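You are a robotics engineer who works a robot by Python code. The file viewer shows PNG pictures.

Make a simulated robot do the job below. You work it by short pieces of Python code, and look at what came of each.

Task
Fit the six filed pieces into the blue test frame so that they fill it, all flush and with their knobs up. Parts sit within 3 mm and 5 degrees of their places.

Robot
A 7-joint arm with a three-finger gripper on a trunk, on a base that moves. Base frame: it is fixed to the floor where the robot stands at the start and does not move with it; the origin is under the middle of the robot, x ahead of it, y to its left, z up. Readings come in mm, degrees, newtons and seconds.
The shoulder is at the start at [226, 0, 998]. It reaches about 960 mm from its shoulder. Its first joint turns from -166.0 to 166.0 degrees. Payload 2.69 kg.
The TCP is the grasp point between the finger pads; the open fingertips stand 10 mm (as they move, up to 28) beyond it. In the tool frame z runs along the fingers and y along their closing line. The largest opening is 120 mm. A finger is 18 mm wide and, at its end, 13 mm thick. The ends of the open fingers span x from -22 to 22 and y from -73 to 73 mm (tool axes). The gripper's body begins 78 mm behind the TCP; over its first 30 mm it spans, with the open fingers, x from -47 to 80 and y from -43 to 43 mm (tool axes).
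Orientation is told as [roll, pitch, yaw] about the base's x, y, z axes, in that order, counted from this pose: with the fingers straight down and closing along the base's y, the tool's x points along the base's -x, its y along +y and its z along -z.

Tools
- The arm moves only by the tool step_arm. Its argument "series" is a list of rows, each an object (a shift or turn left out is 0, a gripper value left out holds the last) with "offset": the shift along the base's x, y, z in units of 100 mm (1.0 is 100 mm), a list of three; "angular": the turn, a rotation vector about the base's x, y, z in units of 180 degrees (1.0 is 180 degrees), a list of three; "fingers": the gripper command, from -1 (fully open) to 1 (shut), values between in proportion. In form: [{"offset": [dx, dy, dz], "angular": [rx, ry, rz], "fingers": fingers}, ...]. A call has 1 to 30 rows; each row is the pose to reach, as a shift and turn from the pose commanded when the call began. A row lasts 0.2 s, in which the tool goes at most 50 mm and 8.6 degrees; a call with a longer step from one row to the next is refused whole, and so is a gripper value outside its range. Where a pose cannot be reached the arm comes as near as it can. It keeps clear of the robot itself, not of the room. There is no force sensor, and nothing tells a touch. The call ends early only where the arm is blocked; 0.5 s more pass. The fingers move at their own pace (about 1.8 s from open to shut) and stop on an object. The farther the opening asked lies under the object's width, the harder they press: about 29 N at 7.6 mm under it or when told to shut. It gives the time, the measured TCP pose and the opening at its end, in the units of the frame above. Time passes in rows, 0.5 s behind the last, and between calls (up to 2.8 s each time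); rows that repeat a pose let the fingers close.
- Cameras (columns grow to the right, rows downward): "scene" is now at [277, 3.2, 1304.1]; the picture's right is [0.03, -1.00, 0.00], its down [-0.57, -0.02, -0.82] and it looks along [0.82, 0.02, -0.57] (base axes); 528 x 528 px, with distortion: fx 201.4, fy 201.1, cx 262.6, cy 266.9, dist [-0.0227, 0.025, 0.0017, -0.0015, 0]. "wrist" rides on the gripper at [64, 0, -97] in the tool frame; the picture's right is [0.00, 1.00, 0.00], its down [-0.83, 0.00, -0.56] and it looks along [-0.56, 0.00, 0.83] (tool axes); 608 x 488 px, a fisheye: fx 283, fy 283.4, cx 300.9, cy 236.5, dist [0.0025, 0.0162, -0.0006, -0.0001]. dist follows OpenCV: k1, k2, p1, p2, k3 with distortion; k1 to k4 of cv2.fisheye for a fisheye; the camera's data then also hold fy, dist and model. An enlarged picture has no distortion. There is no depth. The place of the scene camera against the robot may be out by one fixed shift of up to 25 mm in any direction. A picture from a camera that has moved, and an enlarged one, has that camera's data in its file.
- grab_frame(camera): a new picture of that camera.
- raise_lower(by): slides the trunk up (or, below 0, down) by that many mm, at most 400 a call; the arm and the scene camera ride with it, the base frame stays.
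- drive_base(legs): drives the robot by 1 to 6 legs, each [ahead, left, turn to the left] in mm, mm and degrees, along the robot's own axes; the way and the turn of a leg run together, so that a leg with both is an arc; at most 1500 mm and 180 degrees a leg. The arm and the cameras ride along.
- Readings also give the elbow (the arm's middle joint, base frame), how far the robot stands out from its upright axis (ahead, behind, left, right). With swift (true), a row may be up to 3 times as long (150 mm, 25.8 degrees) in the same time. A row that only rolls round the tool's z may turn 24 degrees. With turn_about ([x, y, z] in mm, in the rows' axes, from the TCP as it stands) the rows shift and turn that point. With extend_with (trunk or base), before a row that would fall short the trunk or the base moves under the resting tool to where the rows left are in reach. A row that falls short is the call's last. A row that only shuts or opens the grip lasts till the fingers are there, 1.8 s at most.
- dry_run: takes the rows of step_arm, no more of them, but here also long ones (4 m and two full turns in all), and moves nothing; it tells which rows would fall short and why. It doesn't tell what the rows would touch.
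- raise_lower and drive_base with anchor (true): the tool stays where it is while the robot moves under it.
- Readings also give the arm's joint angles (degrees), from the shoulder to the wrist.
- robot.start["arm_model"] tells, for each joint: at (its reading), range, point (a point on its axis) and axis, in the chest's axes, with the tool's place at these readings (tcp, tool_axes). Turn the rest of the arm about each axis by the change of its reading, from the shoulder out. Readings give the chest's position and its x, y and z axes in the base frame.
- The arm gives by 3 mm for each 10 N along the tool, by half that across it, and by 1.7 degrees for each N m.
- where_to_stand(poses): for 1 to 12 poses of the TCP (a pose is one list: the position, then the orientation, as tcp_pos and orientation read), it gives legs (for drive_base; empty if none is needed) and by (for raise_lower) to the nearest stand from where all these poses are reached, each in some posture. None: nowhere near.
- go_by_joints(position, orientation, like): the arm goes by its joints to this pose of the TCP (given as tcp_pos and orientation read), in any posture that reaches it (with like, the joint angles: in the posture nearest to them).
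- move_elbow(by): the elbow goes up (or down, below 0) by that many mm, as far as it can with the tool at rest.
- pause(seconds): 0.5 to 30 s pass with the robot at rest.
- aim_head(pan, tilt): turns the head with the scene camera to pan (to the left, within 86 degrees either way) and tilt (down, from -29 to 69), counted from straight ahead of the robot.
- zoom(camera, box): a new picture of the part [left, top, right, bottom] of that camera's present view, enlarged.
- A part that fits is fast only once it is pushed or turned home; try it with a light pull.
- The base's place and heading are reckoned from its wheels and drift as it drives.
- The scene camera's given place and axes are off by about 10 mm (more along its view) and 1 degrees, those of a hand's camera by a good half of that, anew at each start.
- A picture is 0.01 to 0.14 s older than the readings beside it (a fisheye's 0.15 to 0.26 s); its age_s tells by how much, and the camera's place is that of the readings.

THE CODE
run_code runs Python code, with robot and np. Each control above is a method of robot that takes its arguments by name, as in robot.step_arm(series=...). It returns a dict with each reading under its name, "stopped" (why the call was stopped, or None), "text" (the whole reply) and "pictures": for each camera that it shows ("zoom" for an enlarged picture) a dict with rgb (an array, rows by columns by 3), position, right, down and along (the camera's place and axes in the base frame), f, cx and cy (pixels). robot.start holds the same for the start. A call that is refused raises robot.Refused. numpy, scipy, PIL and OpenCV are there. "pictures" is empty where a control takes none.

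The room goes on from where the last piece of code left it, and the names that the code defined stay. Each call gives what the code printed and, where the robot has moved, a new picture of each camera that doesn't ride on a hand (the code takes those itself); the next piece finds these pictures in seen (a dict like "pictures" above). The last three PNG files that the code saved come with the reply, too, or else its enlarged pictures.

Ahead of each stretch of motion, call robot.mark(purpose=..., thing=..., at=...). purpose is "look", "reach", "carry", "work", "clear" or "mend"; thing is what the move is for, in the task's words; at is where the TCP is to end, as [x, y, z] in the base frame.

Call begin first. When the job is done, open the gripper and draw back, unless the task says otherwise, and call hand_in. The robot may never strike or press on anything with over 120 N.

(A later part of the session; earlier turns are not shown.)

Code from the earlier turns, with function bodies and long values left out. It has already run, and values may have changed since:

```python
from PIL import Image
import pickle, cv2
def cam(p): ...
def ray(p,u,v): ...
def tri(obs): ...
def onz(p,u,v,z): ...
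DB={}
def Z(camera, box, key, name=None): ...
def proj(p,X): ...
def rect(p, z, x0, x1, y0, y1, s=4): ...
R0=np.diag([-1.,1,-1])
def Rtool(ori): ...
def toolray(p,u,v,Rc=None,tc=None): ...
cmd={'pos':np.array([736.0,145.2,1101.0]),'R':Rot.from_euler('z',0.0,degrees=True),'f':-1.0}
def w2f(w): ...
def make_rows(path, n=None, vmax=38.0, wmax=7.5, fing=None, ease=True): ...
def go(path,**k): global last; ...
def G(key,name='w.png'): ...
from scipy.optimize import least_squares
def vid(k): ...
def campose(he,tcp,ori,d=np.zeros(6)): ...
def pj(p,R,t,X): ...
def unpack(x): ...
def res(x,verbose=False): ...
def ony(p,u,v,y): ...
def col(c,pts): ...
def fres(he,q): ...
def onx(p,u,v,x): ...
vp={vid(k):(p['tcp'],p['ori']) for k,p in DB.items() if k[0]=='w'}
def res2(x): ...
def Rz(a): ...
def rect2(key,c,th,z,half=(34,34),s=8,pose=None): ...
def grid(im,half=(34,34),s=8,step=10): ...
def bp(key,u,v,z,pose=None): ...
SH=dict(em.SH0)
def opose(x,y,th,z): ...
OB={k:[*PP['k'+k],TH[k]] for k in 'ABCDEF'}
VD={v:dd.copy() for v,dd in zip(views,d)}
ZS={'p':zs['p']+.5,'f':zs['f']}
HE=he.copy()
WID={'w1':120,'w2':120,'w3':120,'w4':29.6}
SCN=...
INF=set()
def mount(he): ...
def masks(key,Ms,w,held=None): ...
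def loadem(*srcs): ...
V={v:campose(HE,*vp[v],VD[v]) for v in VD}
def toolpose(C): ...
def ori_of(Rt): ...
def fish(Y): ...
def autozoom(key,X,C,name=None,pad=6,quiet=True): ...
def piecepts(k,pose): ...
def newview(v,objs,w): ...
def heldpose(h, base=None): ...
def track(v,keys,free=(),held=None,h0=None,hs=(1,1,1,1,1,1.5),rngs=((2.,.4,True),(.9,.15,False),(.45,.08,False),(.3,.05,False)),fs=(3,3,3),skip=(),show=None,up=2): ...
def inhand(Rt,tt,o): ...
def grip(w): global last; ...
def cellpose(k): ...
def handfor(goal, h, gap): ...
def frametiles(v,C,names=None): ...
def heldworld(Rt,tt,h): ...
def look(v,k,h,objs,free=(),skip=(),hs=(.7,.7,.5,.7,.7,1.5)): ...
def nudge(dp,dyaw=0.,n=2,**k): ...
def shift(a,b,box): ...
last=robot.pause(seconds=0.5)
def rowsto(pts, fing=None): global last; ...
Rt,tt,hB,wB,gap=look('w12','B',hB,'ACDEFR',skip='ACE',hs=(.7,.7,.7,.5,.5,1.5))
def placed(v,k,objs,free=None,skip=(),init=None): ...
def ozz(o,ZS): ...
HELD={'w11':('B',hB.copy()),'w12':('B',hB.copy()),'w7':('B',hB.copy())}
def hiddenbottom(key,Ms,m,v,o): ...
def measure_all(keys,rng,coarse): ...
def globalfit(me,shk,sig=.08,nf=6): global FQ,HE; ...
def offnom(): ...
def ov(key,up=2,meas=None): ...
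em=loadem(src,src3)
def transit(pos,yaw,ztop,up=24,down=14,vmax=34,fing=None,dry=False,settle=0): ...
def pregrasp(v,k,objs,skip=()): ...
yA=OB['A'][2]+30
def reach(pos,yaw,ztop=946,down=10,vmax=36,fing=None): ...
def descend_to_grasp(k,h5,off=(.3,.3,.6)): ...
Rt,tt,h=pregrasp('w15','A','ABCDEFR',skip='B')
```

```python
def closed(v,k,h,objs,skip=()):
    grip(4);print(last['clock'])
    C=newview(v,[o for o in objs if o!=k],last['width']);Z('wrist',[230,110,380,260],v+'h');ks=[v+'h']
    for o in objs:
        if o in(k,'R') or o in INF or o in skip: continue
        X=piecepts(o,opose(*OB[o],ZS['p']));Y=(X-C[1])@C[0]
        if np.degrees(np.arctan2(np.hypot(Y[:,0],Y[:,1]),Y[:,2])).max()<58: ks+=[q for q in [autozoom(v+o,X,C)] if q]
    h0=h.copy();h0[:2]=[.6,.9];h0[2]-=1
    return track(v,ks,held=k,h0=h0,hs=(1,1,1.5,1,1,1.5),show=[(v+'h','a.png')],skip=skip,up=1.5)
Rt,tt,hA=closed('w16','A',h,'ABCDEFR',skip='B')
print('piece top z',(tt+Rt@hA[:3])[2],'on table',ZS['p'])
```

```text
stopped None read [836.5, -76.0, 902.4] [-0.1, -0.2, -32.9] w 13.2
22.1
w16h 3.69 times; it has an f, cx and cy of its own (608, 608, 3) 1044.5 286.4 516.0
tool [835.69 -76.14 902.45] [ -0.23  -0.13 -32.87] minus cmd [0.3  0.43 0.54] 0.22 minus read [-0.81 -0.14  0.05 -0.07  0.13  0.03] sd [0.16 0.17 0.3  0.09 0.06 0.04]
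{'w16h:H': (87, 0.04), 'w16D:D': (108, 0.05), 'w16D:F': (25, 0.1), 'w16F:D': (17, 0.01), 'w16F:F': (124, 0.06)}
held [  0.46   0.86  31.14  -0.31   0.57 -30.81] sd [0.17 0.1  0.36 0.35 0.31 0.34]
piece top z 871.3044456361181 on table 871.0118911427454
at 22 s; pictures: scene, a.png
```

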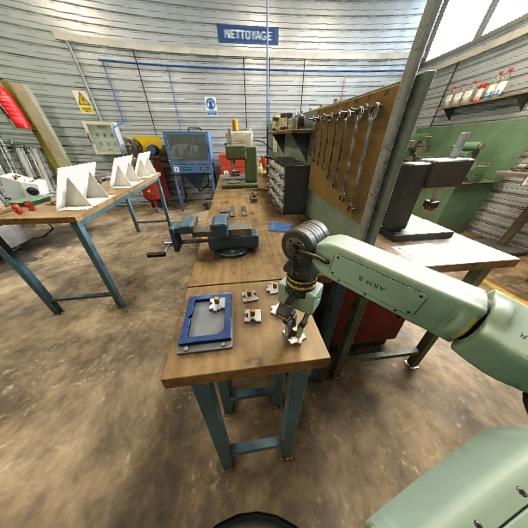

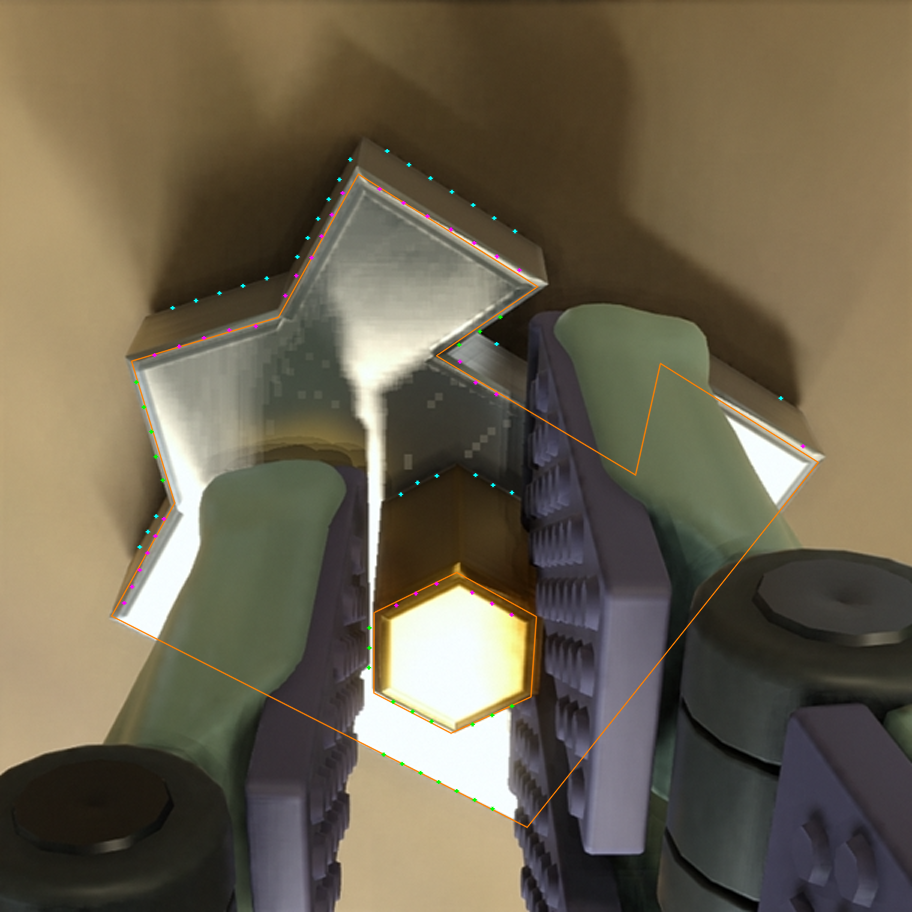

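```python
from scipy.optimize import minimize
def wpoly(k,ob): return (np.c_[em.outline(k,SH),np.zeros(len(em.outline(k,SH)))]@Rz(ob[2]-90).T)[:,:2]+np.array(ob[:2])
def sdist(P,Q):
    # signed distance of points P to polygon Q (negative inside)
    A=Q;B=np.roll(Q,-1,0);E=B-A;D=P[:,None]-A[None];t=np.clip((D*E).sum(-1)/(E*E).sum(-1),0,1)
    d=np.linalg.norm(D-t[...,None]*E,axis=-1).min(1)
    cr=((A[None,:,1]>P[:,None,1])!=(B[None,:,1]>P[:,None,1]))&(P[:,None,0]<A[None,:,0]+E[None,:,0]*(P[:,None,1]-A[None,:,1])/np.where(E[:,1]==0,1e-12,E[:,1])[None])
    return np.where(cr.sum(1)%2==1,-d,d)
def clear(k,ob,parts=False):
    P=wpoly(k,ob);out={};F=wpoly('R',OB['R']);out['R']=np.r_[-sdist(P,F),sdist(F,P)]
    for o in INF:
        if o!=k: Q=wpoly(o,OB[o]);out[o]=np.r_[sdist(P,Q),sdist(Q,P)]
    return {o:round(float(v.min()),2) for o,v in out.items()} if parts else np.concatenate(list(out.values()))
def bestpose(k,lam=.15):
    n=cellpose(k)
    f=lambda x: np.log(np.exp(-clear(k,n+x)/.08).sum())*.08+lam*(x[0]**2+x[1]**2+.3*x[2]**2)
    s=minimize(f,np.zeros(3),method='Nelder-Mead',options=dict(initial_simplex=np.vstack([np.zeros(3),np.eye(3)*.2]),xatol=.005));return n+s.x
def handfor(goal,h,gap,near=None):
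    yaw=goal[2]-h[5]
    if near is not None: yaw=near+((yaw-near+180)%360-180)
    Rt=Rz(yaw)@R0
    return np.r_[goal[:2],ZS['i']+gap+12]-Rt@h[:3],yaw
def heldworld(Rt,tt,h):
    R,t=heldpose(h);R=Rt@R;t=tt+Rt@t;b=t-R[:,2]*12
    return np.array([b[0],b[1],np.degrees(np.arctan2(R[1,1],R[0,1]))]),b[2]-ZS['i'],np.degrees(R[:2,2])
def carry(k,h,near,gap=3.,ztop=952,vmax=32,off=(0,0,.4),name=''):
    global last
    g=bestpose(k);pos,yaw=handfor(g,h,gap,near);pos=pos-np.array(off);print('goal',g,'minus nominal',g-cellpose(k),clear(k,g,True),'hand',pos,yaw)
    p0=cmd['pos'].copy();y0=cmd['yaw'];L=np.linalg.norm((pos-p0)[:2]);a=min(.3,30/L);mixp=lambda f,z: np.r_[p0[:2]*(1-f)+pos[:2]*f,z]
    path=[(p0+[0,0,26],y0),(mixp(a,ztop-3),y0+(yaw-y0)*a*.8),(mixp(1-a,ztop+2),y0+(yaw-y0)*(1-a*.6)),(pos+[0,0,20],yaw)]
    rows,Q=make_rows(path,vmax=vmax,wmax=8.,ease=False,n=4)
    for dz in (11,4.5,1.2,0,0): Q=np.vstack([Q,np.r_[pos+[0,0,dz],yaw]])
    Q=np.vstack([np.r_[p0+[0,0,8],y0],Q])
    pts=[np.r_[q[:3]-p0,q[3]-y0] for q in Q]
    rows=[{'offset':[float(x)/100 for x in p[:3]],'angular':[0.,0.,float(p[3])/180]} for p in pts]
    t=robot.dry_run(series=rows)['text'];print(len(rows),t)
    if 'every row is in reach' not in t: print(Q);return
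    robot.mark(purpose='carry',thing=name,at=[float(pos[0]),float(pos[1]),float(pos[2]-gap-12)])
    rowsto(pts);return Q
def look(v,k,h,objs,free=(),skip=(),hs=(.7,.7,.4,.7,.7,1.5),extra=''):
    C=newview(v,objs,last['width']);G(v,None)
    VD[v][:3]=cmd['pos']+[0,0,.5]-vp[v][0]
    Z('wrist',[230,110,380,260],v+'h');ks=[v+'h']+frametiles(v,C)
    for o in extra:
        X=piecepts(o,opose(*OB[o],ozz(o,ZS)));ks+=[q for q in [autozoom(v+o,X,C)] if q]
    Rt,tt,h2=track(v,ks,held=k,h0=h,hs=hs,free=free,skip=skip,show=[(v+'h','a.png')],up=1.6)
    w_,gap,tl=heldworld(Rt,tt,h2);g=bestpose(k);w_[2]=g[2]+((w_[2]-g[2]+180)%360-180)
    print('piece',w_,'gap',round(gap,2),'tilt',tl,'best minus piece',g-w_,'nominal minus piece',cellpose(k)-w_,'clearance',clear(k,w_,True),'at best',clear(k,g,True))
    return Rt,tt,h2,g-w_,gap
Q=carry('A',hA,39,name='filed piece with the V tab and dovetail slot, to the far left corner of the test frame');print(Q)
Rt,tt,hA2,err,gap=look('w17','A',hA,'BCDEFR',skip='CE',free=['B'],extra='B')
offnom()
```

```text
goal [932.65 191.88   8.65] minus nominal [-0.08 -0.08  0.05] {'R': 0.61, 'B': 0.64} hand [933.55 191.5  924.79] 39.45614233460691
18 every row is in reach
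t 25.8 stopped None cmd [933.55 191.5  924.79] 39.46 read [933.1, 190.7, 925.8] [-0.1, -0.2, 39.3] w 13.2 J [27.1, 102.6, -77.7, 94.3, -76.3, 100.9, -149.4]
[[835.39 -76.57 909.91 -33.08]
 [835.48 -76.33 929.76 -33.04]
 [843.83 -53.53 947.96 -28.17]
 [852.41 -30.08 950.07 -22.28]
 [860.99  -6.66 951.19 -15.47]
 [869.73  17.2  952.08  -7.92]
 [878.6   41.45 952.77   0.05]
 [887.59  66.   953.28   8.13]
 [896.67  90.79 953.63  16.02]
 [905.81 115.75 953.86  23.39]
 [914.99 140.81 953.97  29.95]
 [924.18 165.91 953.86  35.38]
 [933.55 191.5  944.79  39.46]
 [933.55 191.5  935.79  39.46]
 [933.55 191.5  929.29  39.46]
 [933.55 191.5  925.99  39.46]
 [933.55 191.5  924.79  39.46]
 [933.55 191.5  924.79  39.46]]
w17h 3.69 times; it has an f, cx and cy of its own (608, 608, 3) 1044.5 286.4 516.0
B [939.89 146.15   8.59] moved [ 0.08 -0.14 -0.27] sd [0.07 0.06 0.09]
tool [933.13 191.69 925.59] [ 0.04 -0.05 39.3 ] minus cmd [-0.42  0.19  0.8 ] -0.16 minus read [ 0.03  0.99 -0.21  0.01  0.21 -0.  ] sd [0.14 0.1  0.09 0.08 0.08 0.03]
{'w17h:B': (21, 0.08), 'w17h:R': (8, 0.04), 'w17h:H': (86, 0.08), 'w17r0:R': (85, 0.03), 'w17r1:B': (50, 0.05), 'w17r1:R': (72, 0.03), 'w17r1:H': (25, 0.1), 'w17r2:B': (29, 0.08), 'w17r2:R': (28, 0.05), 'w17r2:H': (85, 0.1), 'w17r3:B': (70, 0.05), 'w17r3:F': (41, 0.04), 'w17r3:R': (63, 0.02), 'w17r3:H': (68, 0.15), 'w17B:B': (76, 0.05), 'w17B:R': (23, 0.06), 'w17B:H': (36, 0.17)}
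held [  0.75   0.84  30.63  -0.02   0.15 -30.27] sd [0.1  0.06 0.21 0.23 0.21 0.2 ]
piece [932.   191.89   9.03] gap 3.91 tilt [0.12 0.02] best minus piece [ 0.67 -0.03 -0.41] nominal minus piece [ 0.73  0.06 -0.43] clearance {'R': 0.35, 'B': 0.36} at best {'R': 0.63, 'B': 0.64}
B off nominal (u,v,deg) [ 0.43  0.23 -0.01]
at 26 s; pictures: scene, a.png
```

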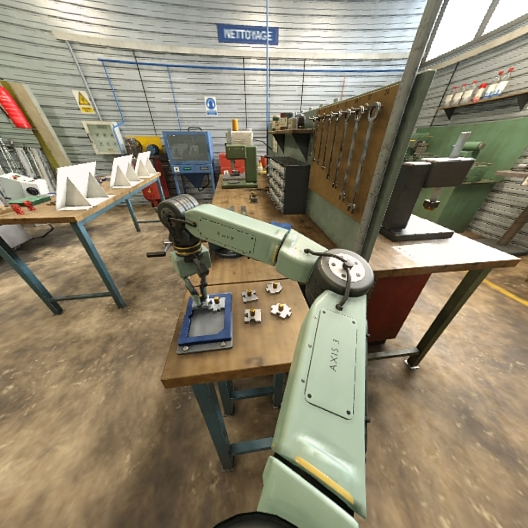

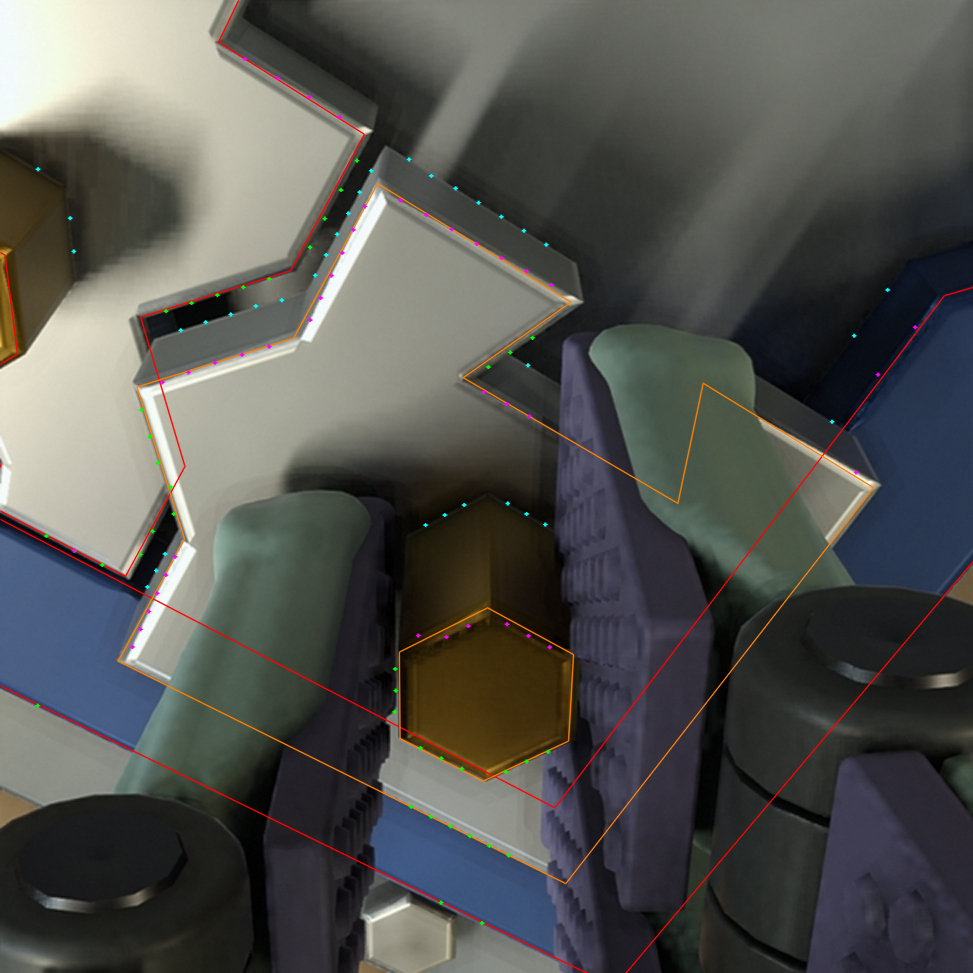

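```python
def side_by_side(k,keys,h,box=(60,70,570,570),up=2,name='a.png'):
    ims=[]
    for key in keys:
        p=DB[key];im=cv2.resize(p['rgb'],None,fx=up,fy=up,interpolation=cv2.INTER_CUBIC)
        em.draw(im,p,k,em.rel(mount(HE),heldpose(h)),SH,up=up,col=(255,0,0));ims.append(im[box[1]*up:box[3]*up,box[0]*up:box[2]*up])
    Image.fromarray(np.hstack(ims)).save(name)
def edgecmp(k1,k2,name='b.png',up=2):
    def e(k):
        g=cv2.GaussianBlur(DB[k]['rgb'].astype(np.float32),(0,0),.8);m=np.sqrt((cv2.Sobel(g,-1,1,0)**2+cv2.Sobel(g,-1,0,1)**2).sum(-1));return np.clip(np.sqrt(m)*14,0,255)
    a,b=e(k1),e(k2);Image.fromarray(cv2.resize(np.dstack([a,b,b]).astype(np.uint8),None,fx=up,fy=up,interpolation=cv2.INTER_CUBIC)).save(name)
edgecmp('w16h','w17h');side_by_side('A',['w16h','w17h'],hA)
```

```text
at 26 s; pictures: b.png
```

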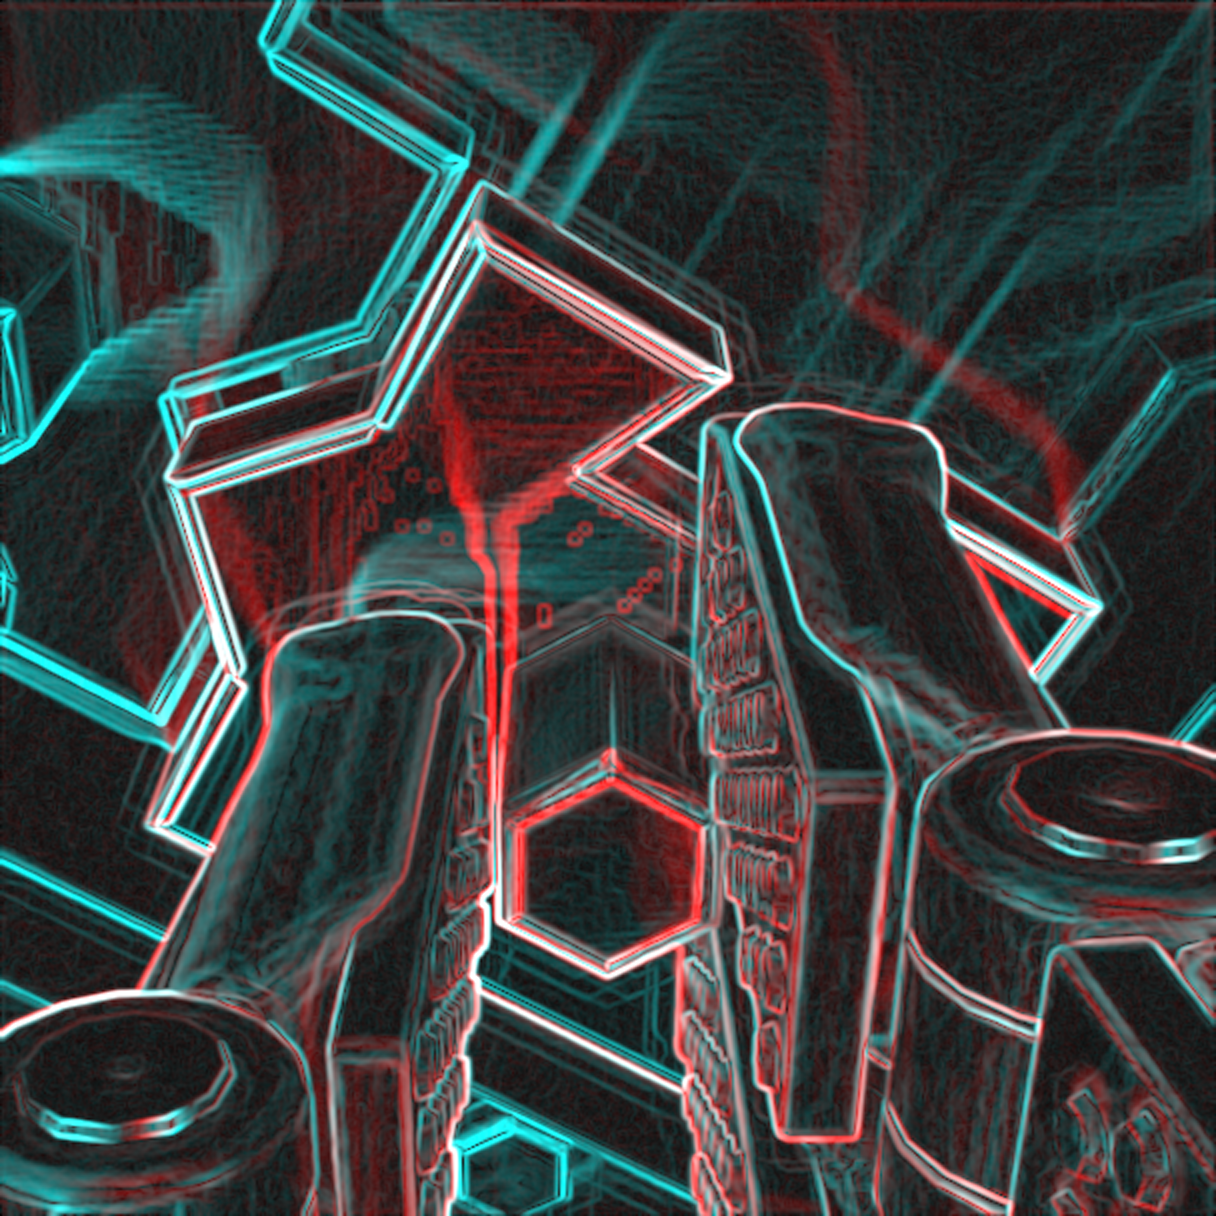

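```python
import inspect
_track_src=None
def track(v,keys,free=(),held=None,h0=None,hs=(1,1,1,1,1,1.5),rngs=((2.,.4,True),(.9,.15,False),(.45,.08,False),(.3,.05,False)),fs=(3,3,3),skip=(),show=None,up=2,onrim=None,quiet=False):
    d=VD[v].copy();O={o:np.array(OB[o],float) for o in free};O0={o:O[o].copy() for o in free};h=None if held is None else np.array(h0,float)
    Rc,tc=mount(HE);objs=[o for o in SCN[v] if o not in skip];L={k:em.lines(k,SH)[0] for k in 'ABCDEFR'}
    def state(x):
        C=campose(HE,*vp[v],x[:6]);Ms={}
        for o in SCN[v]:
            ob=x[6+3*list(free).index(o):][:3] if o in free else OB[o];Ms[o]=em.rel(C,opose(*ob,ozz(o,ZS)))
        H=None if held is None else em.rel((Rc,tc),heldpose(x[-6:]))
        return Ms,H
    x=np.concatenate([d]+[O[o] for o in free]+([h] if held else []))
    for it,(rng,sig,co) in enumerate(rngs):
        Ms,H=state(x);me={}
        for key in keys:
            m,km,kh=masks(key,Ms,WID[v],None if held is None else (held,H))
            for o in objs:
                if o!='R' and DB[key]['f']<500: continue
                a=em.measure(DB[key],o[0],Ms[o],SH,m,km,rng,coarse=co,bmask=hiddenbottom(key,Ms,m,v,o) if (o=='R' or o in INF) else None)
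                if len(a)>=5: me[(key,o)]=a
            if held and key[len(v)]=='h':
                k2=np.zeros_like(m);em.fingermask(k2,DB[key],WID[v]+4,Rc,tc)
                a=em.measure(DB[key],held,H,SH,kh,k2,min(rng,max(.3,3*hs[0])),coarse=co and hs[0]>.3,step=2.)
                if len(a)>=5: me[(key,'H')]=a
        def f(x,parts=False):
            Ms,H=state(x);r=[x[:3]/1.5,x[3:6]/.2]+[(x[6+3*i:9+3*i]-O0[o])/fs for i,o in enumerate(free)]
            if held: r.append((x[-6:]-h0)/hs)
            pr={}
            for (key,o),m in me.items():
                e=em.eres(DB[key],L[held if o=='H' else o[0]],H if o=='H' else Ms[o],m);pr[(key,o)]=e
                e=e/np.hypot(sig,.5/m[:,5]);r.append(np.sign(e)*np.sqrt(2*np.log1p(e*e/2))*m[:,4]*.5)
            return pr if parts else np.concatenate(r)
        s=least_squares(f,x,max_nfev=15,x_scale='jac');x=s.x
    pr=f(x,True);sd=np.sqrt(np.diag(np.linalg.inv(s.jac.T@s.jac)))
    VD[v]=x[:6].copy();V[v]=campose(HE,*vp[v],VD[v])
    for i,o in enumerate(free): OB[o]=list(x[6+3*i:9+3*i]);print(o,x[6+3*i:9+3*i],'moved',x[6+3*i:9+3*i]-O0[o],'sd',sd[6+3*i:9+3*i])
    Rt,tt=toolpose(V[v]);print('tool',tt,ori_of(Rt),'minus cmd',tt-cmd['pos'],round((ori_of(Rt)[2]-cmd['yaw']+180)%360-180,2),'sd',sd[:6])
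    print(' '.join('%s:%s %d/%.2f'%(k[0][len(v):],k[1],len(e),np.median(np.abs(e[me[k][:,1]<2])) if (me[k][:,1]<2).any() else -1) for k,e in pr.items()))
    if held: print('held',x[-6:],'sd',sd[-6:]);HELD[v]=(held,x[-6:].copy())
    Ms,H=state(x)
    for key,name in (show or []):
        p=DB[key];im=cv2.resize(p['rgb'],None,fx=up,fy=up,interpolation=cv2.INTER_CUBIC)
        for o in SCN[v]: em.draw(im,p,o[0],Ms[o],SH,up=up,m=me.get((key,o)),col=(255,0,0))
        if held: em.draw(im,p,held,H,SH,up=up,m=me.get((key,'H')),col=(255,128,0))
        Image.fromarray(im).save(name)
    return Rt,tt,(x[-6:].copy() if held else None)
def report(k,Rt,tt,h2):
    w_,gap,tl=heldworld(Rt,tt,h2);g=bestpose(k);w_[2]=g[2]+((w_[2]-g[2]+180)%360-180)
    print('piece',w_,'gap',round(gap,2),'tilt',tl,'best minus piece',g-w_,'nominal minus piece',cellpose(k)-w_,'clearance',clear(k,w_,True),'at best',clear(k,g,True));return g-w_,gap
HS=(.15,.1,.2,.3,.3,.25)
hA=np.array([.42,.87,31.28,-.25,.3,-30.8])
Rt,tt,hA2=track('w17',['w17h','w17B']+['w17r%d'%i for i in range(4)],held='A',h0=hA,hs=HS,free=['B'],skip='CE',fs=(.3,.3,.3),show=[('w17h','a.png')],up=1.6)
err,gap=report('A',Rt,tt,hA2);offnom()
```

```text
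B [939.86 146.13   8.54] moved [-0.03 -0.02 -0.05] sd [0.06 0.05 0.08]
tool [933.21 191.67 925.55] [ 0.07 -0.01 39.29] minus cmd [-0.34  0.17  0.76] -0.16 sd [0.13 0.1  0.09 0.08 0.08 0.03]
h:B 25/0.09 h:R 8/0.03 h:H 86/0.07 B:B 91/0.05 B:R 23/0.05 r0:R 85/0.02 r1:B 64/0.05 r1:R 72/0.02 r2:B 42/0.07 r2:R 28/0.05 r3:B 86/0.06 r3:F 41/0.07 r3:R 63/0.02
held [  0.4    0.88  31.22  -0.18   0.26 -30.81] sd [0.08 0.06 0.15 0.21 0.2  0.18]
piece [932.25 192.15   8.48] gap 3.27 tilt [ 0.35 -0.04] best minus piece [ 0.42 -0.3   0.14] nominal minus piece [ 0.48 -0.19  0.12] clearance {'R': 0.25, 'B': 0.63} at best {'R': 0.63, 'B': 0.65}
B off nominal (u,v,deg) [ 0.45  0.2  -0.06]
at 26 s; pictures: a.png
```

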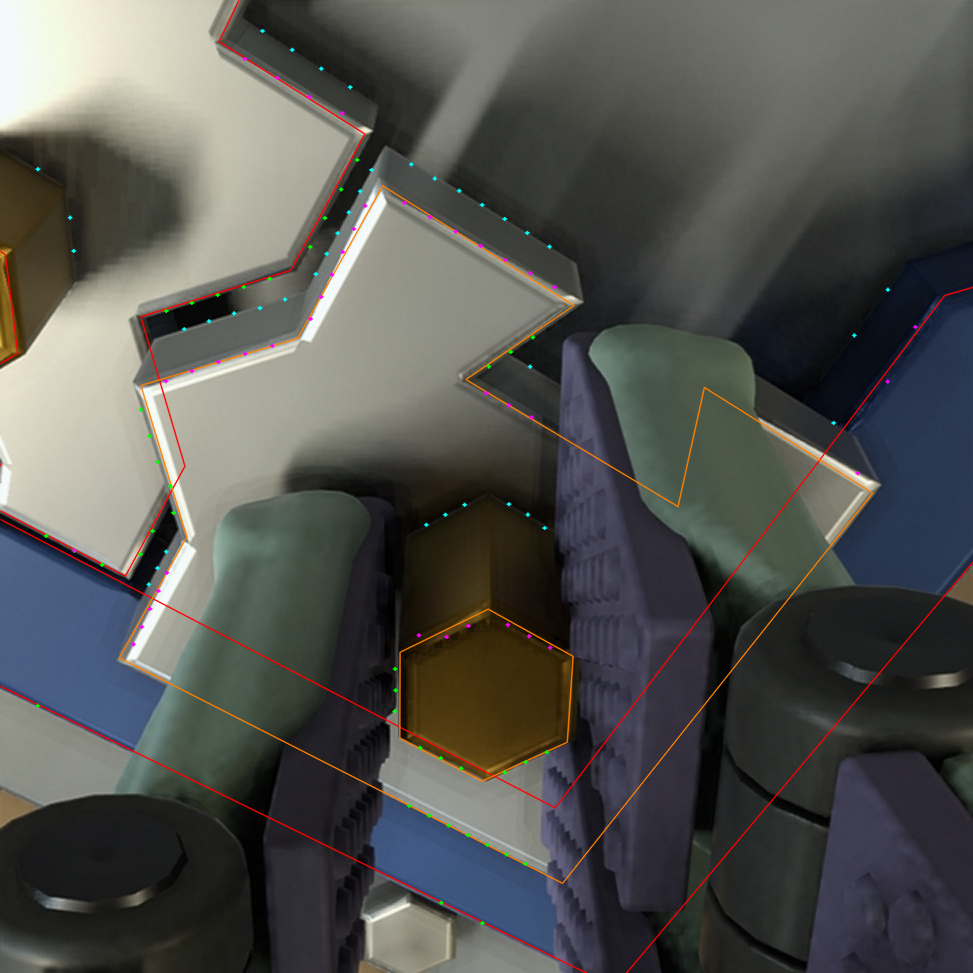

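```python
def look(v,k,h,objs,free=(),skip=(),hs=None,extra='',fs=(.3,.3,.3)):
    C=newview(v,objs,last['width']);G(v,None)
    VD[v][:3]=cmd['pos']+[0,0,.5]-vp[v][0]
    Z('wrist',[230,110,380,260],v+'h');ks=[v+'h']+frametiles(v,C)
    for o in extra:
        X=piecepts(o,opose(*OB[o],ozz(o,ZS)));ks+=[q for q in [autozoom(v+o,X,C)] if q]
    Rt,tt,h2=track(v,ks,held=k,h0=h,hs=hs or HS,free=free,skip=skip,show=[(v+'h','a.png')],up=1.6,fs=fs)
    err,gap=report(k,Rt,tt,h2);return Rt,tt,h2,err,gap
def enter(e,depth,n=5):
    pts=[(e[0],e[1],-depth*.2,e[2])]+[(e[0],e[1],-depth*f,e[2]) for f in np.linspace(.2,1,n)[1:]]
    rowsto(pts+[pts[-1]]*2)
enter([.35,-.3,.1],5.8)
Rt,tt,hA2,err,gap=look('w18','A',hA,'BCDEFR',skip='CE',extra='B');edgecmp('w17h','w18h',up=1.5)
```

```text
t 27.3 stopped None cmd [933.9  191.2  918.99] 39.56 read [934.3, 191.2, 918.1] [0.0, -0.1, 39.8] w 13.1 J [27.1, 102.1, -78.2, 94.5, -76.8, 100.5, -149.9]
w18h 3.69 times; it has an f, cx and cy of its own (608, 608, 3) 1044.5 286.4 516.0
tool [934.26 191.36 919.19] [ 0.17  0.11 39.74] minus cmd [0.36 0.16 0.19] 0.18 sd [0.09 0.06 0.08 0.06 0.06 0.03]
h:B 14/0.11 h:R 5/0.11 h:H 87/0.11 r0:R 86/0.02 r1:B 63/0.06 r1:R 75/0.03 r2:B 35/0.07 r2:R 29/0.05 r3:B 79/0.05 r3:D 6/0.04 r3:F 47/0.05 r3:R 63/0.02 B:B 80/0.05 B:R 24/0.03
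held [  0.39   0.9   31.1   -0.13   0.23 -31.02] sd [0.09 0.06 0.16 0.21 0.21 0.19]
piece [933.19 191.84   8.72] gap -2.97 tilt [ 0.46 -0.01] best minus piece [-0.52  0.01 -0.1 ] nominal minus piece [-0.46  0.12 -0.12] clearance {'R': 0.08, 'B': 0.6} at best {'R': 0.63, 'B': 0.65}
at 27 s; pictures: scene, a.png, b.png
```

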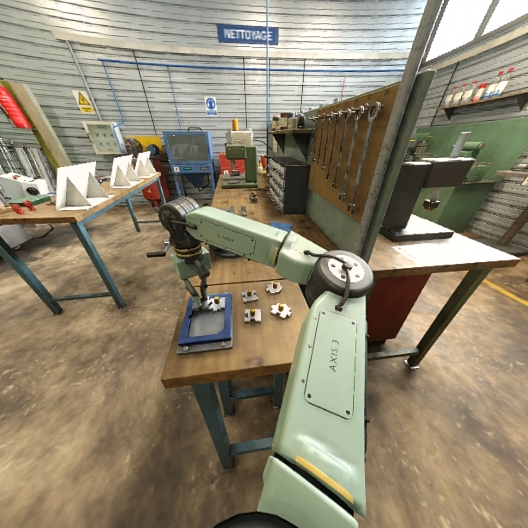

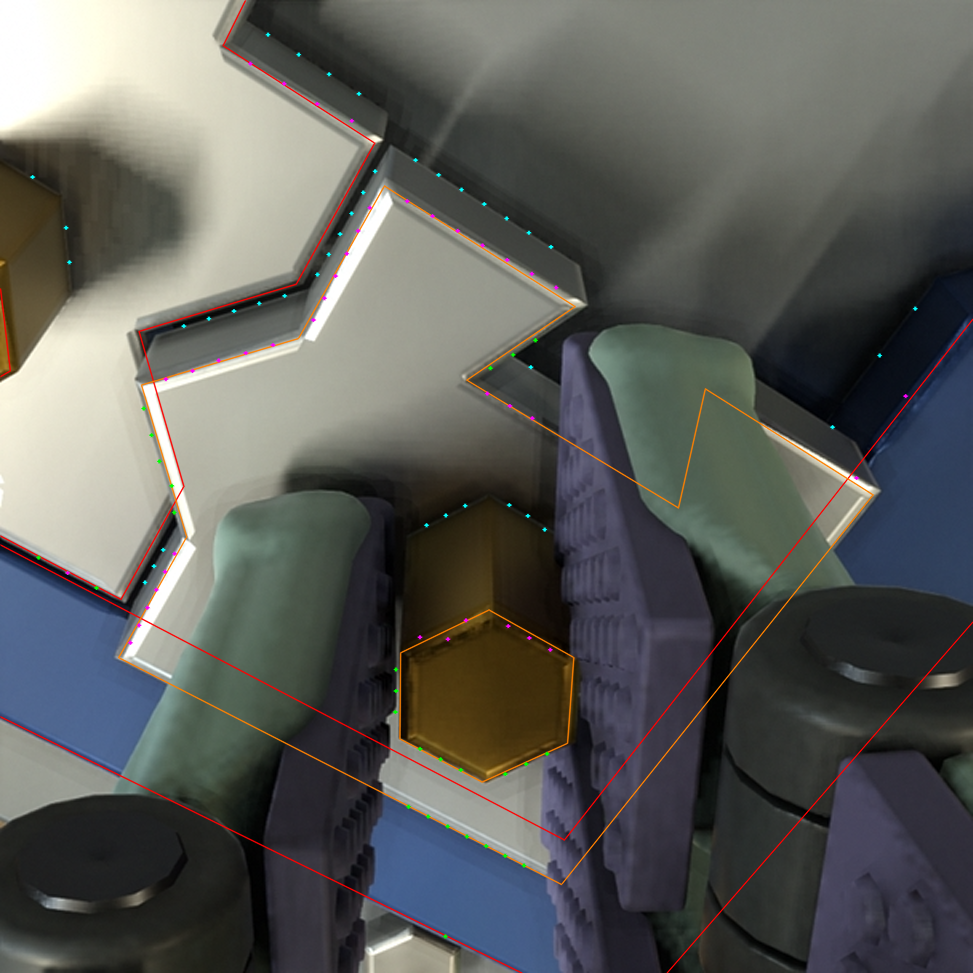

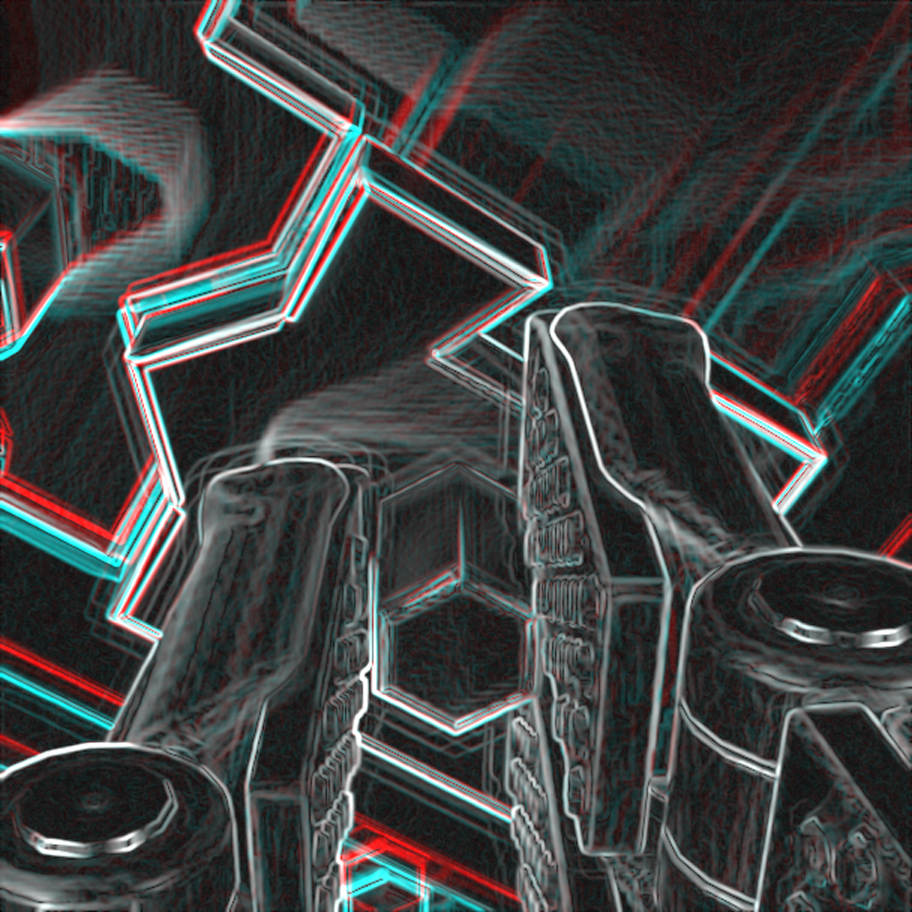

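```python
def sink(e,depth):
    pts=[(e[0]*a,e[1]*a,-depth*f,e[2]*a) for a,f in((.7,.2),(1,.5),(1,.8),(1,1),(1,1),(1,1))];rowsto(pts)
sink([-.35,.08,0.],8.2)
hA[5]=-31.2
Rt,tt,hA2,err,gap=look('w19','A',hA,'BCDEFR',skip='CE',extra='B',free=['B'],hs=(.15,.15,.2,.3,.3,.6))
```

```text
t 28.6 stopped None cmd [933.55 191.28 910.79] 39.56 read [934.4, 191.5, 910.7] [0.0, -0.1, 39.8] w 13.1 J [27.3, 101.5, -78.7, 95.2, -77.4, 99.8, -149.7]
w19h 3.69 times; it has an f, cx and cy of its own (608, 608, 3) 1044.5 286.4 516.0
B [939.88 146.16   8.68] moved [0.01 0.03 0.14] sd [0.07 0.06 0.1 ]
tool [933.82 191.08 910.7 ] [ 0.07  0.04 39.74] minus cmd [ 0.27 -0.2  -0.09] 0.19 sd [0.12 0.08 0.09 0.07 0.07 0.03]
h:B 13/0.08 h:H 82/0.14 r0:R 106/0.02 r1:R 74/0.03 r2:B 33/0.07 r2:R 27/0.06 r3:B 79/0.05 r3:D 5/0.01 r3:F 48/0.03 r3:R 63/0.02 B:B 80/0.05 B:R 25/0.05
held [  0.33   0.86  31.08  -0.02   0.15 -31.77] sd [0.08 0.08 0.16 0.23 0.24 0.27]
piece [932.94 191.54   7.97] gap -11.43 tilt [0.2  0.05] best minus piece [-0.27  0.31  0.65] nominal minus piece [-0.21  0.42  0.63] clearance {'R': 0.17, 'B': 0.28} at best {'R': 0.63, 'B': 0.65}
at 29 s; pictures: scene, a.png
```

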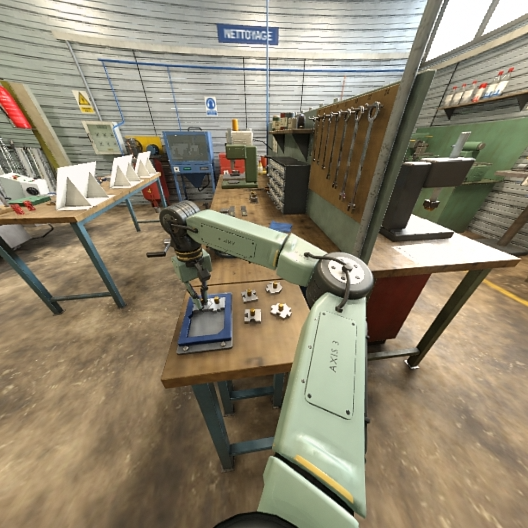

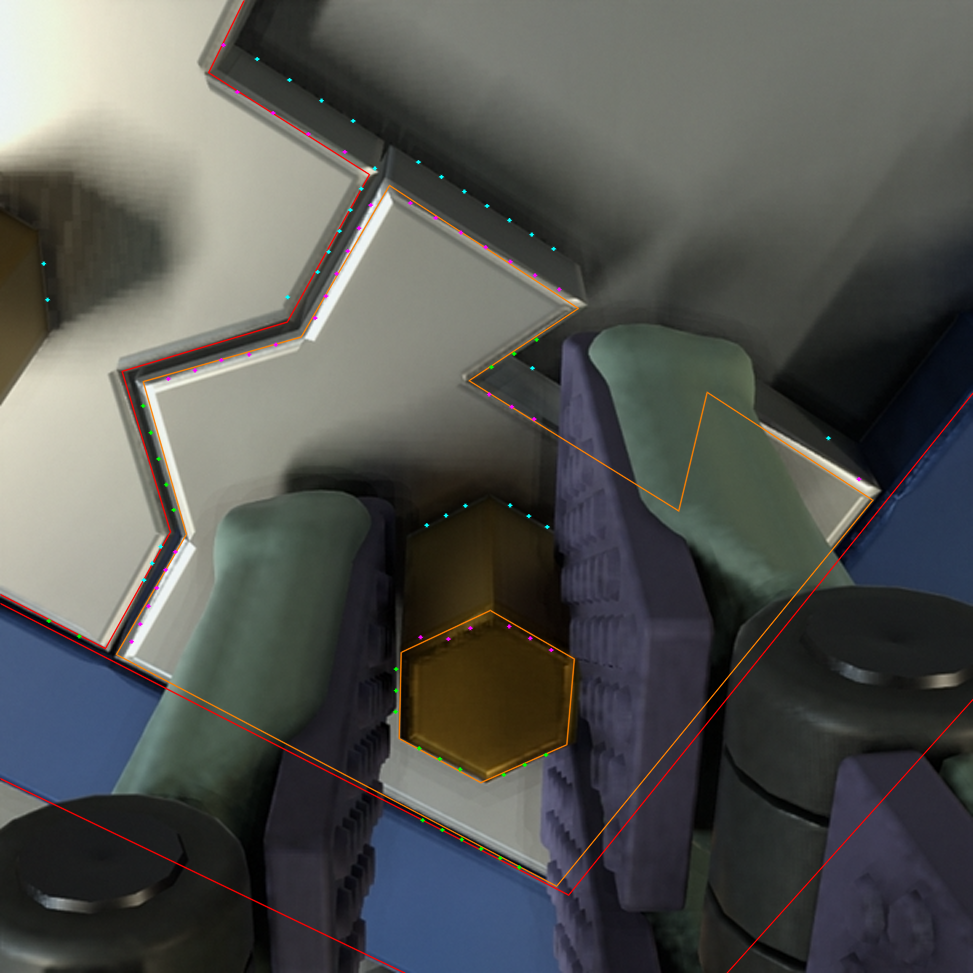

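```python
_measure=em.measure
CTX={}
def heldbmask(key,Ms,kh,v):
    p=DB[key];bm=kh.copy()
    for o in SCN[v]:
        if o in INF:
            P=em.offs(em.outline(o,SH),.5);cv2.fillPoly(bm,[em.pjc(p,np.c_[P,np.zeros(len(P))]@Ms[o][0].T+Ms[o][1]).astype(np.int32)],1)
    M=Ms['R'];P=em.offs(em.outline('R',SH),-.5);inner=np.zeros_like(bm);Y=np.c_[P,np.zeros(len(P))]@M[0].T+M[1]
    if (Y[:,2]>5).all(): cv2.fillPoly(inner,[em.pjc(p,Y).astype(np.int32)],1);bm|=1-inner
    return bm
def track(v,keys,free=(),held=None,h0=None,hs=(1,1,1,1,1,1.5),rngs=((2.,.4,True),(.9,.15,False),(.45,.08,False),(.3,.05,False)),fs=(3,3,3),skip=(),show=None,up=2):
    d=VD[v].copy();O={o:np.array(OB[o],float) for o in free};O0={o:O[o].copy() for o in free};h=None if held is None else np.array(h0,float)
    Rc,tc=mount(HE);objs=[o for o in SCN[v] if o not in skip];L={k:em.lines(k,SH)[0] for k in 'ABCDEFR'}
    def state(x):
        C=campose(HE,*vp[v],x[:6]);Ms={}
        for o in SCN[v]:
            ob=x[6+3*list(free).index(o):][:3] if o in free else OB[o];Ms[o]=em.rel(C,opose(*ob,ozz(o,ZS)))
        H=None if held is None else em.rel((Rc,tc),heldpose(x[-6:]))
        return Ms,H
    x=np.concatenate([d]+[O[o] for o in free]+([h] if held else []))
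    for it,(rng,sig,co) in enumerate(rngs):
        Ms,H=state(x);me={};low=False
        if held:
            w_,gap,_=heldworld(*toolpose(campose(HE,*vp[v],x[:6])),x[-6:]);low=gap<.5 and w_[1]>100
        for key in keys:
            m,km,kh=masks(key,Ms,WID[v],None if held is None else (held,H))
            for o in objs:
                if o!='R' and DB[key]['f']<500: continue
                tight=(o in INF and not co)
                a=em.measure(DB[key],o[0],Ms[o],SH,m,km,min(rng,.4) if tight else rng,coarse=co,bmask=hiddenbottom(key,Ms,m,v,o) if (o=='R' or o in INF) else None)
                if len(a)>=5: me[(key,o)]=a
            if held and key[len(v)]=='h':
                k2=np.zeros_like(m);em.fingermask(k2,DB[key],WID[v]+4,Rc,tc)
                a=em.measure(DB[key],held,H,SH,kh,k2,min(rng,max(.3,3*hs[0])),coarse=co and hs[0]>.3,step=2.,bmask=heldbmask(key,Ms,kh,v) if low else None)
                if len(a)>=5: me[(key,'H')]=a
        def f(x,parts=False):
            Ms,H=state(x);r=[x[:3]/1.5,x[3:6]/.2]+[(x[6+3*i:9+3*i]-O0[o])/fs for i,o in enumerate(free)]
            if held: r.append((x[-6:]-h0)/hs)
            pr={}
            for (key,o),m in me.items():
                e=em.eres(DB[key],L[held if o=='H' else o[0]],H if o=='H' else Ms[o],m);pr[(key,o)]=e
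                e=e/np.hypot(sig,.5/m[:,5]);r.append(np.sign(e)*np.sqrt(2*np.log1p(e*e/2))*m[:,4]*.5)
            return pr if parts else np.concatenate(r)
        s=least_squares(f,x,max_nfev=15,x_scale='jac');x=s.x
    pr=f(x,True);sd=np.sqrt(np.diag(np.linalg.inv(s.jac.T@s.jac)))
    VD[v]=x[:6].copy();V[v]=campose(HE,*vp[v],VD[v])
    for i,o in enumerate(free): OB[o]=list(x[6+3*i:9+3*i]);print(o,x[6+3*i:9+3*i],'moved',x[6+3*i:9+3*i]-O0[o],'sd',sd[6+3*i:9+3*i])
    Rt,tt=toolpose(V[v]);print('tool',tt,ori_of(Rt),'minus cmd',tt-cmd['pos'],round((ori_of(Rt)[2]-cmd['yaw']+180)%360-180,2),'sd',sd[:6])
    print(' '.join('%s:%s %d/%.2f'%(k[0][len(v):],k[1],len(e),np.median(np.abs(e[me[k][:,1]<2])) if (me[k][:,1]<2).any() else -1) for k,e in pr.items()))
    if held: print('held',x[-6:],'sd',sd[-6:]);HELD[v]=(held,x[-6:].copy())
    Ms,H=state(x)
    for key,name in (show or []):
        p=DB[key];im=cv2.resize(p['rgb'],None,fx=up,fy=up,interpolation=cv2.INTER_CUBIC)
        for o in SCN[v]: em.draw(im,p,o[0],Ms[o],SH,up=up,m=me.get((key,o)),col=(255,0,0))
        if held: em.draw(im,p,held,H,SH,up=up,m=me.get((key,'H')),col=(255,128,0))
        Image.fromarray(im).save(name)
    return Rt,tt,(x[-6:].copy() if held else None)
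Rt,tt,hA2=track('w19',['w19h','w19B']+['w19r%d'%i for i in range(4)],held='A',h0=hA,hs=(.15,.15,.2,.3,.3,.6),free=['B'],skip='CE',fs=(.3,.3,.3),show=[('w19h','a.png')],up=1.6)
err,gap=report('A',Rt,tt,hA2);offnom();edgecmp('w18h','w19h',up=1.5)
```

```text
B [939.88 146.17   8.71] moved [0.   0.01 0.03] sd [0.07 0.06 0.1 ]
tool [933.82 191.09 910.7 ] [ 0.07  0.05 39.75] minus cmd [ 0.27 -0.19 -0.09] 0.19 sd [0.12 0.08 0.09 0.07 0.07 0.03]
h:B 13/0.08 h:H 72/0.13 B:B 80/0.04 B:R 25/0.05 r0:R 106/0.02 r1:R 74/0.03 r2:B 33/0.07 r2:R 27/0.06 r3:B 79/0.05 r3:D 5/0.01 r3:F 48/0.03 r3:R 63/0.02
held [  0.31   0.87  31.08  -0.05   0.13 -31.83] sd [0.09 0.08 0.16 0.24 0.24 0.28]
piece [932.94 191.57   7.91] gap -11.44 tilt [0.21 0.02] best minus piece [-0.28  0.28  0.71] nominal minus piece [-0.21  0.39  0.69] clearance {'R': 0.14, 'B': 0.27} at best {'R': 0.64, 'B': 0.65}
B off nominal (u,v,deg) [0.41 0.22 0.11]
at 29 s; pictures: a.png, b.png
```

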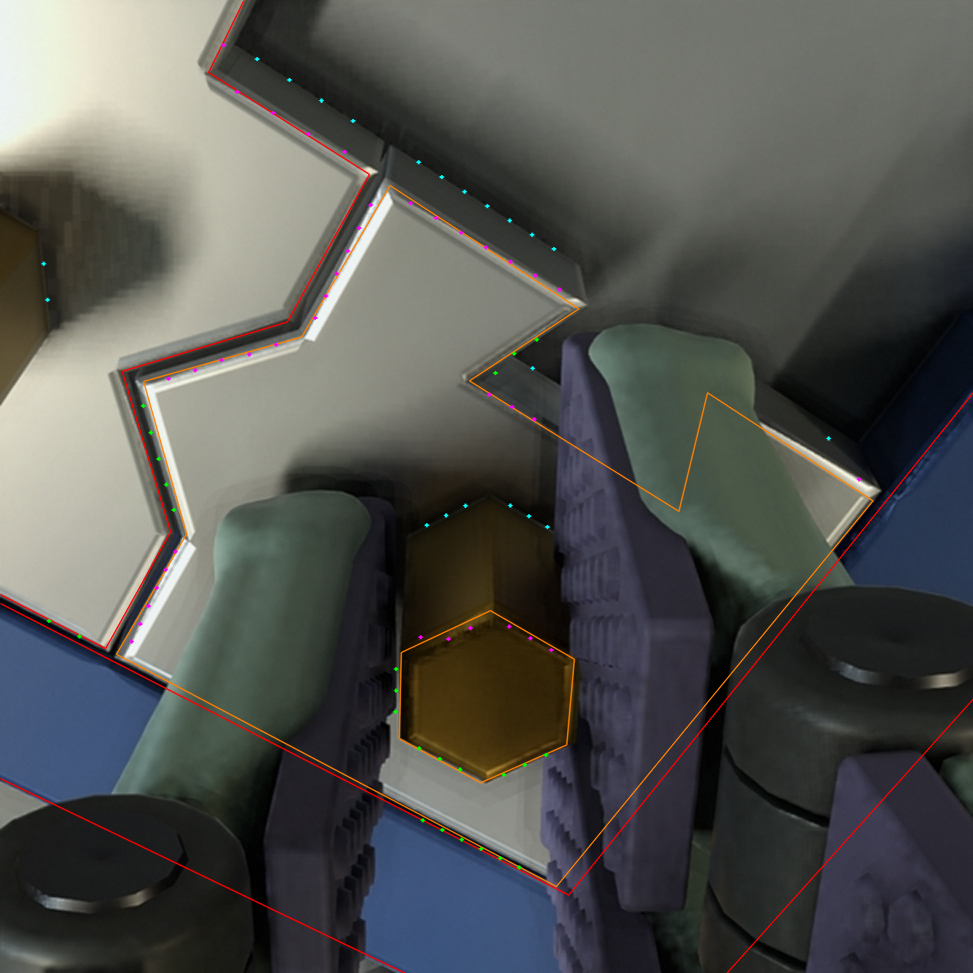

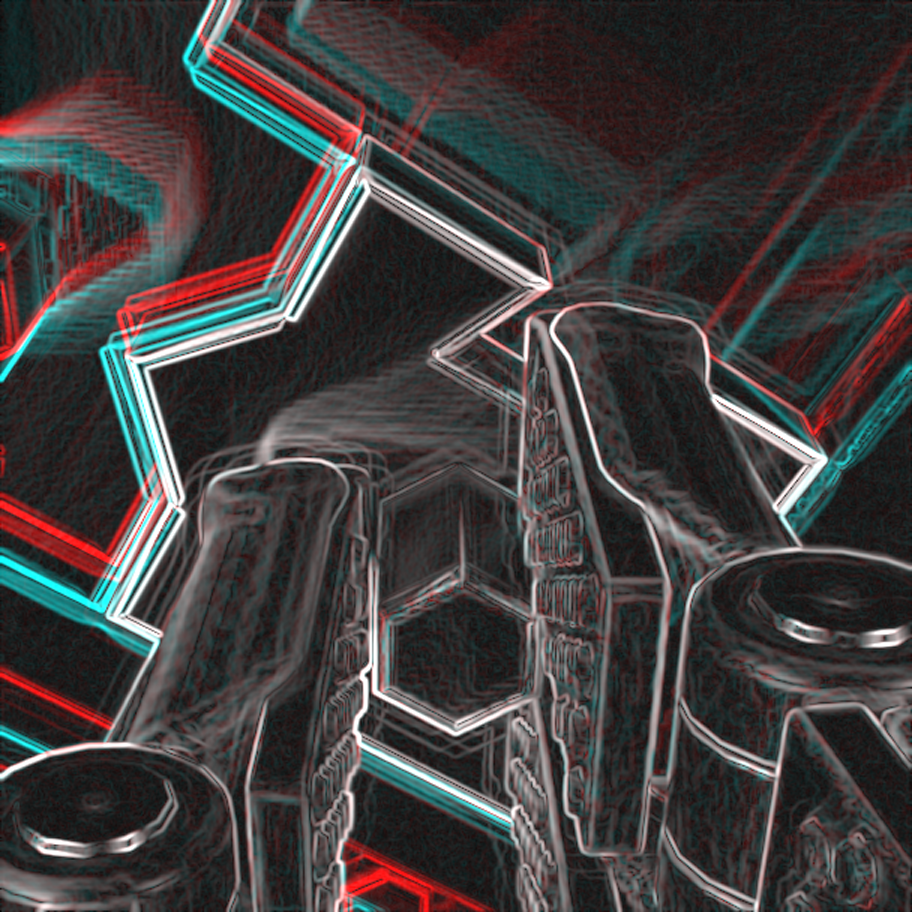

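```python
from scipy.ndimage import gaussian_filter1d
def slip(k,key0,key1,h,w,verbose=True):
    p0,p1=DB[key0],DB[key1];Rc,tc=mount(HE);H=em.rel((Rc,tc),heldpose(h));Ls,ids=em.lines(k,SH)
    mk=np.zeros(p0['rgb'].shape[:2],np.uint8);em.fingermask(mk,p0,w+1,Rc,tc);km=mk.copy();em.knobmask(mk,p0,H,SH)
    i0,i1=p0['rgb'].astype(np.float32),p1['rgb'].astype(np.float32);S=[]
    for e,L in enumerate(Ls):
        A,B=L[2,0,:3],L[2,1,:3];ln=np.linalg.norm(B-A);t=(B-A)/ln
        if ln<3.5: continue
        n=max(1,int((ln-2.4)/3));hl=(ln-2.4)/n/2
        for i in range(n):
            X=A+t*(1.2+hl*(2*i+1));q=em.pjc(p0,np.array([X,X+t*hl,X+np.array([t[1],-t[0],0])])@H[0].T+H[1]);tt_=q[1]-q[0];u=tt_/np.linalg.norm(tt_);nn=np.array([u[1],-u[0]])
            if nn@(q[2]-q[0])<0: nn=-nn
            ds=np.arange(-22,18,.25);pts=(q[0]+ds[:,None,None]*nn+np.linspace(-1,1,7)[None,:,None]*tt_).astype(np.float32)
            if pts.min()<1 or pts.max()>605: continue
            c=pts[40:-40].reshape(-1,2).round().astype(int)
            if (km if ids[e] else mk)[c[:,1],c[:,0]].any(): continue
            g=[np.sqrt(np.linalg.norm(gaussian_filter1d(cv2.remap(im,pts[...,0],pts[...,1],cv2.INTER_LINEAR).mean(1),3,axis=0,order=1),axis=1)) for im in(i0,i1)]
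            w0=np.where((ds>-10)&(ds<5))[0];a=g[0][w0]-g[0][w0].mean();cs=[]
            for s in range(-32,33):
                b=g[1][w0+s]-g[1][w0+s].mean();cs.append(a@b/np.linalg.norm(a)/np.linalg.norm(b))
            j=int(np.argmax(np.array(cs)-np.abs(np.arange(-32,33))*.002))
            if cs[j]>.7: S.append((X,nn,(j-32)*.25,cs[j]))
    X=np.array([s[0] for s in S]);N=np.array([s[1] for s in S]);d=np.array([s[2] for s in S]);q0=em.pjc(p0,X@H[0].T+H[1])
    def f(x):
        M=em.rel((Rc,tc),heldpose(h+x));e=(((em.pjc(p0,X@M[0].T+M[1])-q0)*N).sum(1)-d)/.5
        return np.r_[np.sign(e)*np.sqrt(2*np.log1p(e*e/2)),x/[.3,.15,.3,.5,.7,1.5]]
    s=least_squares(f,np.zeros(6))
    if verbose: print('slip',s.x,'n',len(d),'med shift px',np.median(np.abs(d)))
    return s.x
for a,b in [('w16h','w17h'),('w17h','w18h'),('w18h','w19h')]: slip('A',a,b,hA,13.1)
slip('B','w7h','w12h',hB,12.8);
```

```text
slip [-0.07  0.07  0.04 -0.22 -0.47  0.33] n 13 med shift px 0.5
slip [-0.09 -0.02  0.03  0.24  0.32 -0.87] n 20 med shift px 1.0
slip [-0.    0.03  0.01 -0.06 -0.03  0.09] n 20 med shift px 0.0
slip [-0.02 -0.    0.04  0.12  0.05  0.15] n 24 med shift px 0.25
at 29 s; pictures: none, as the robot has not moved
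```

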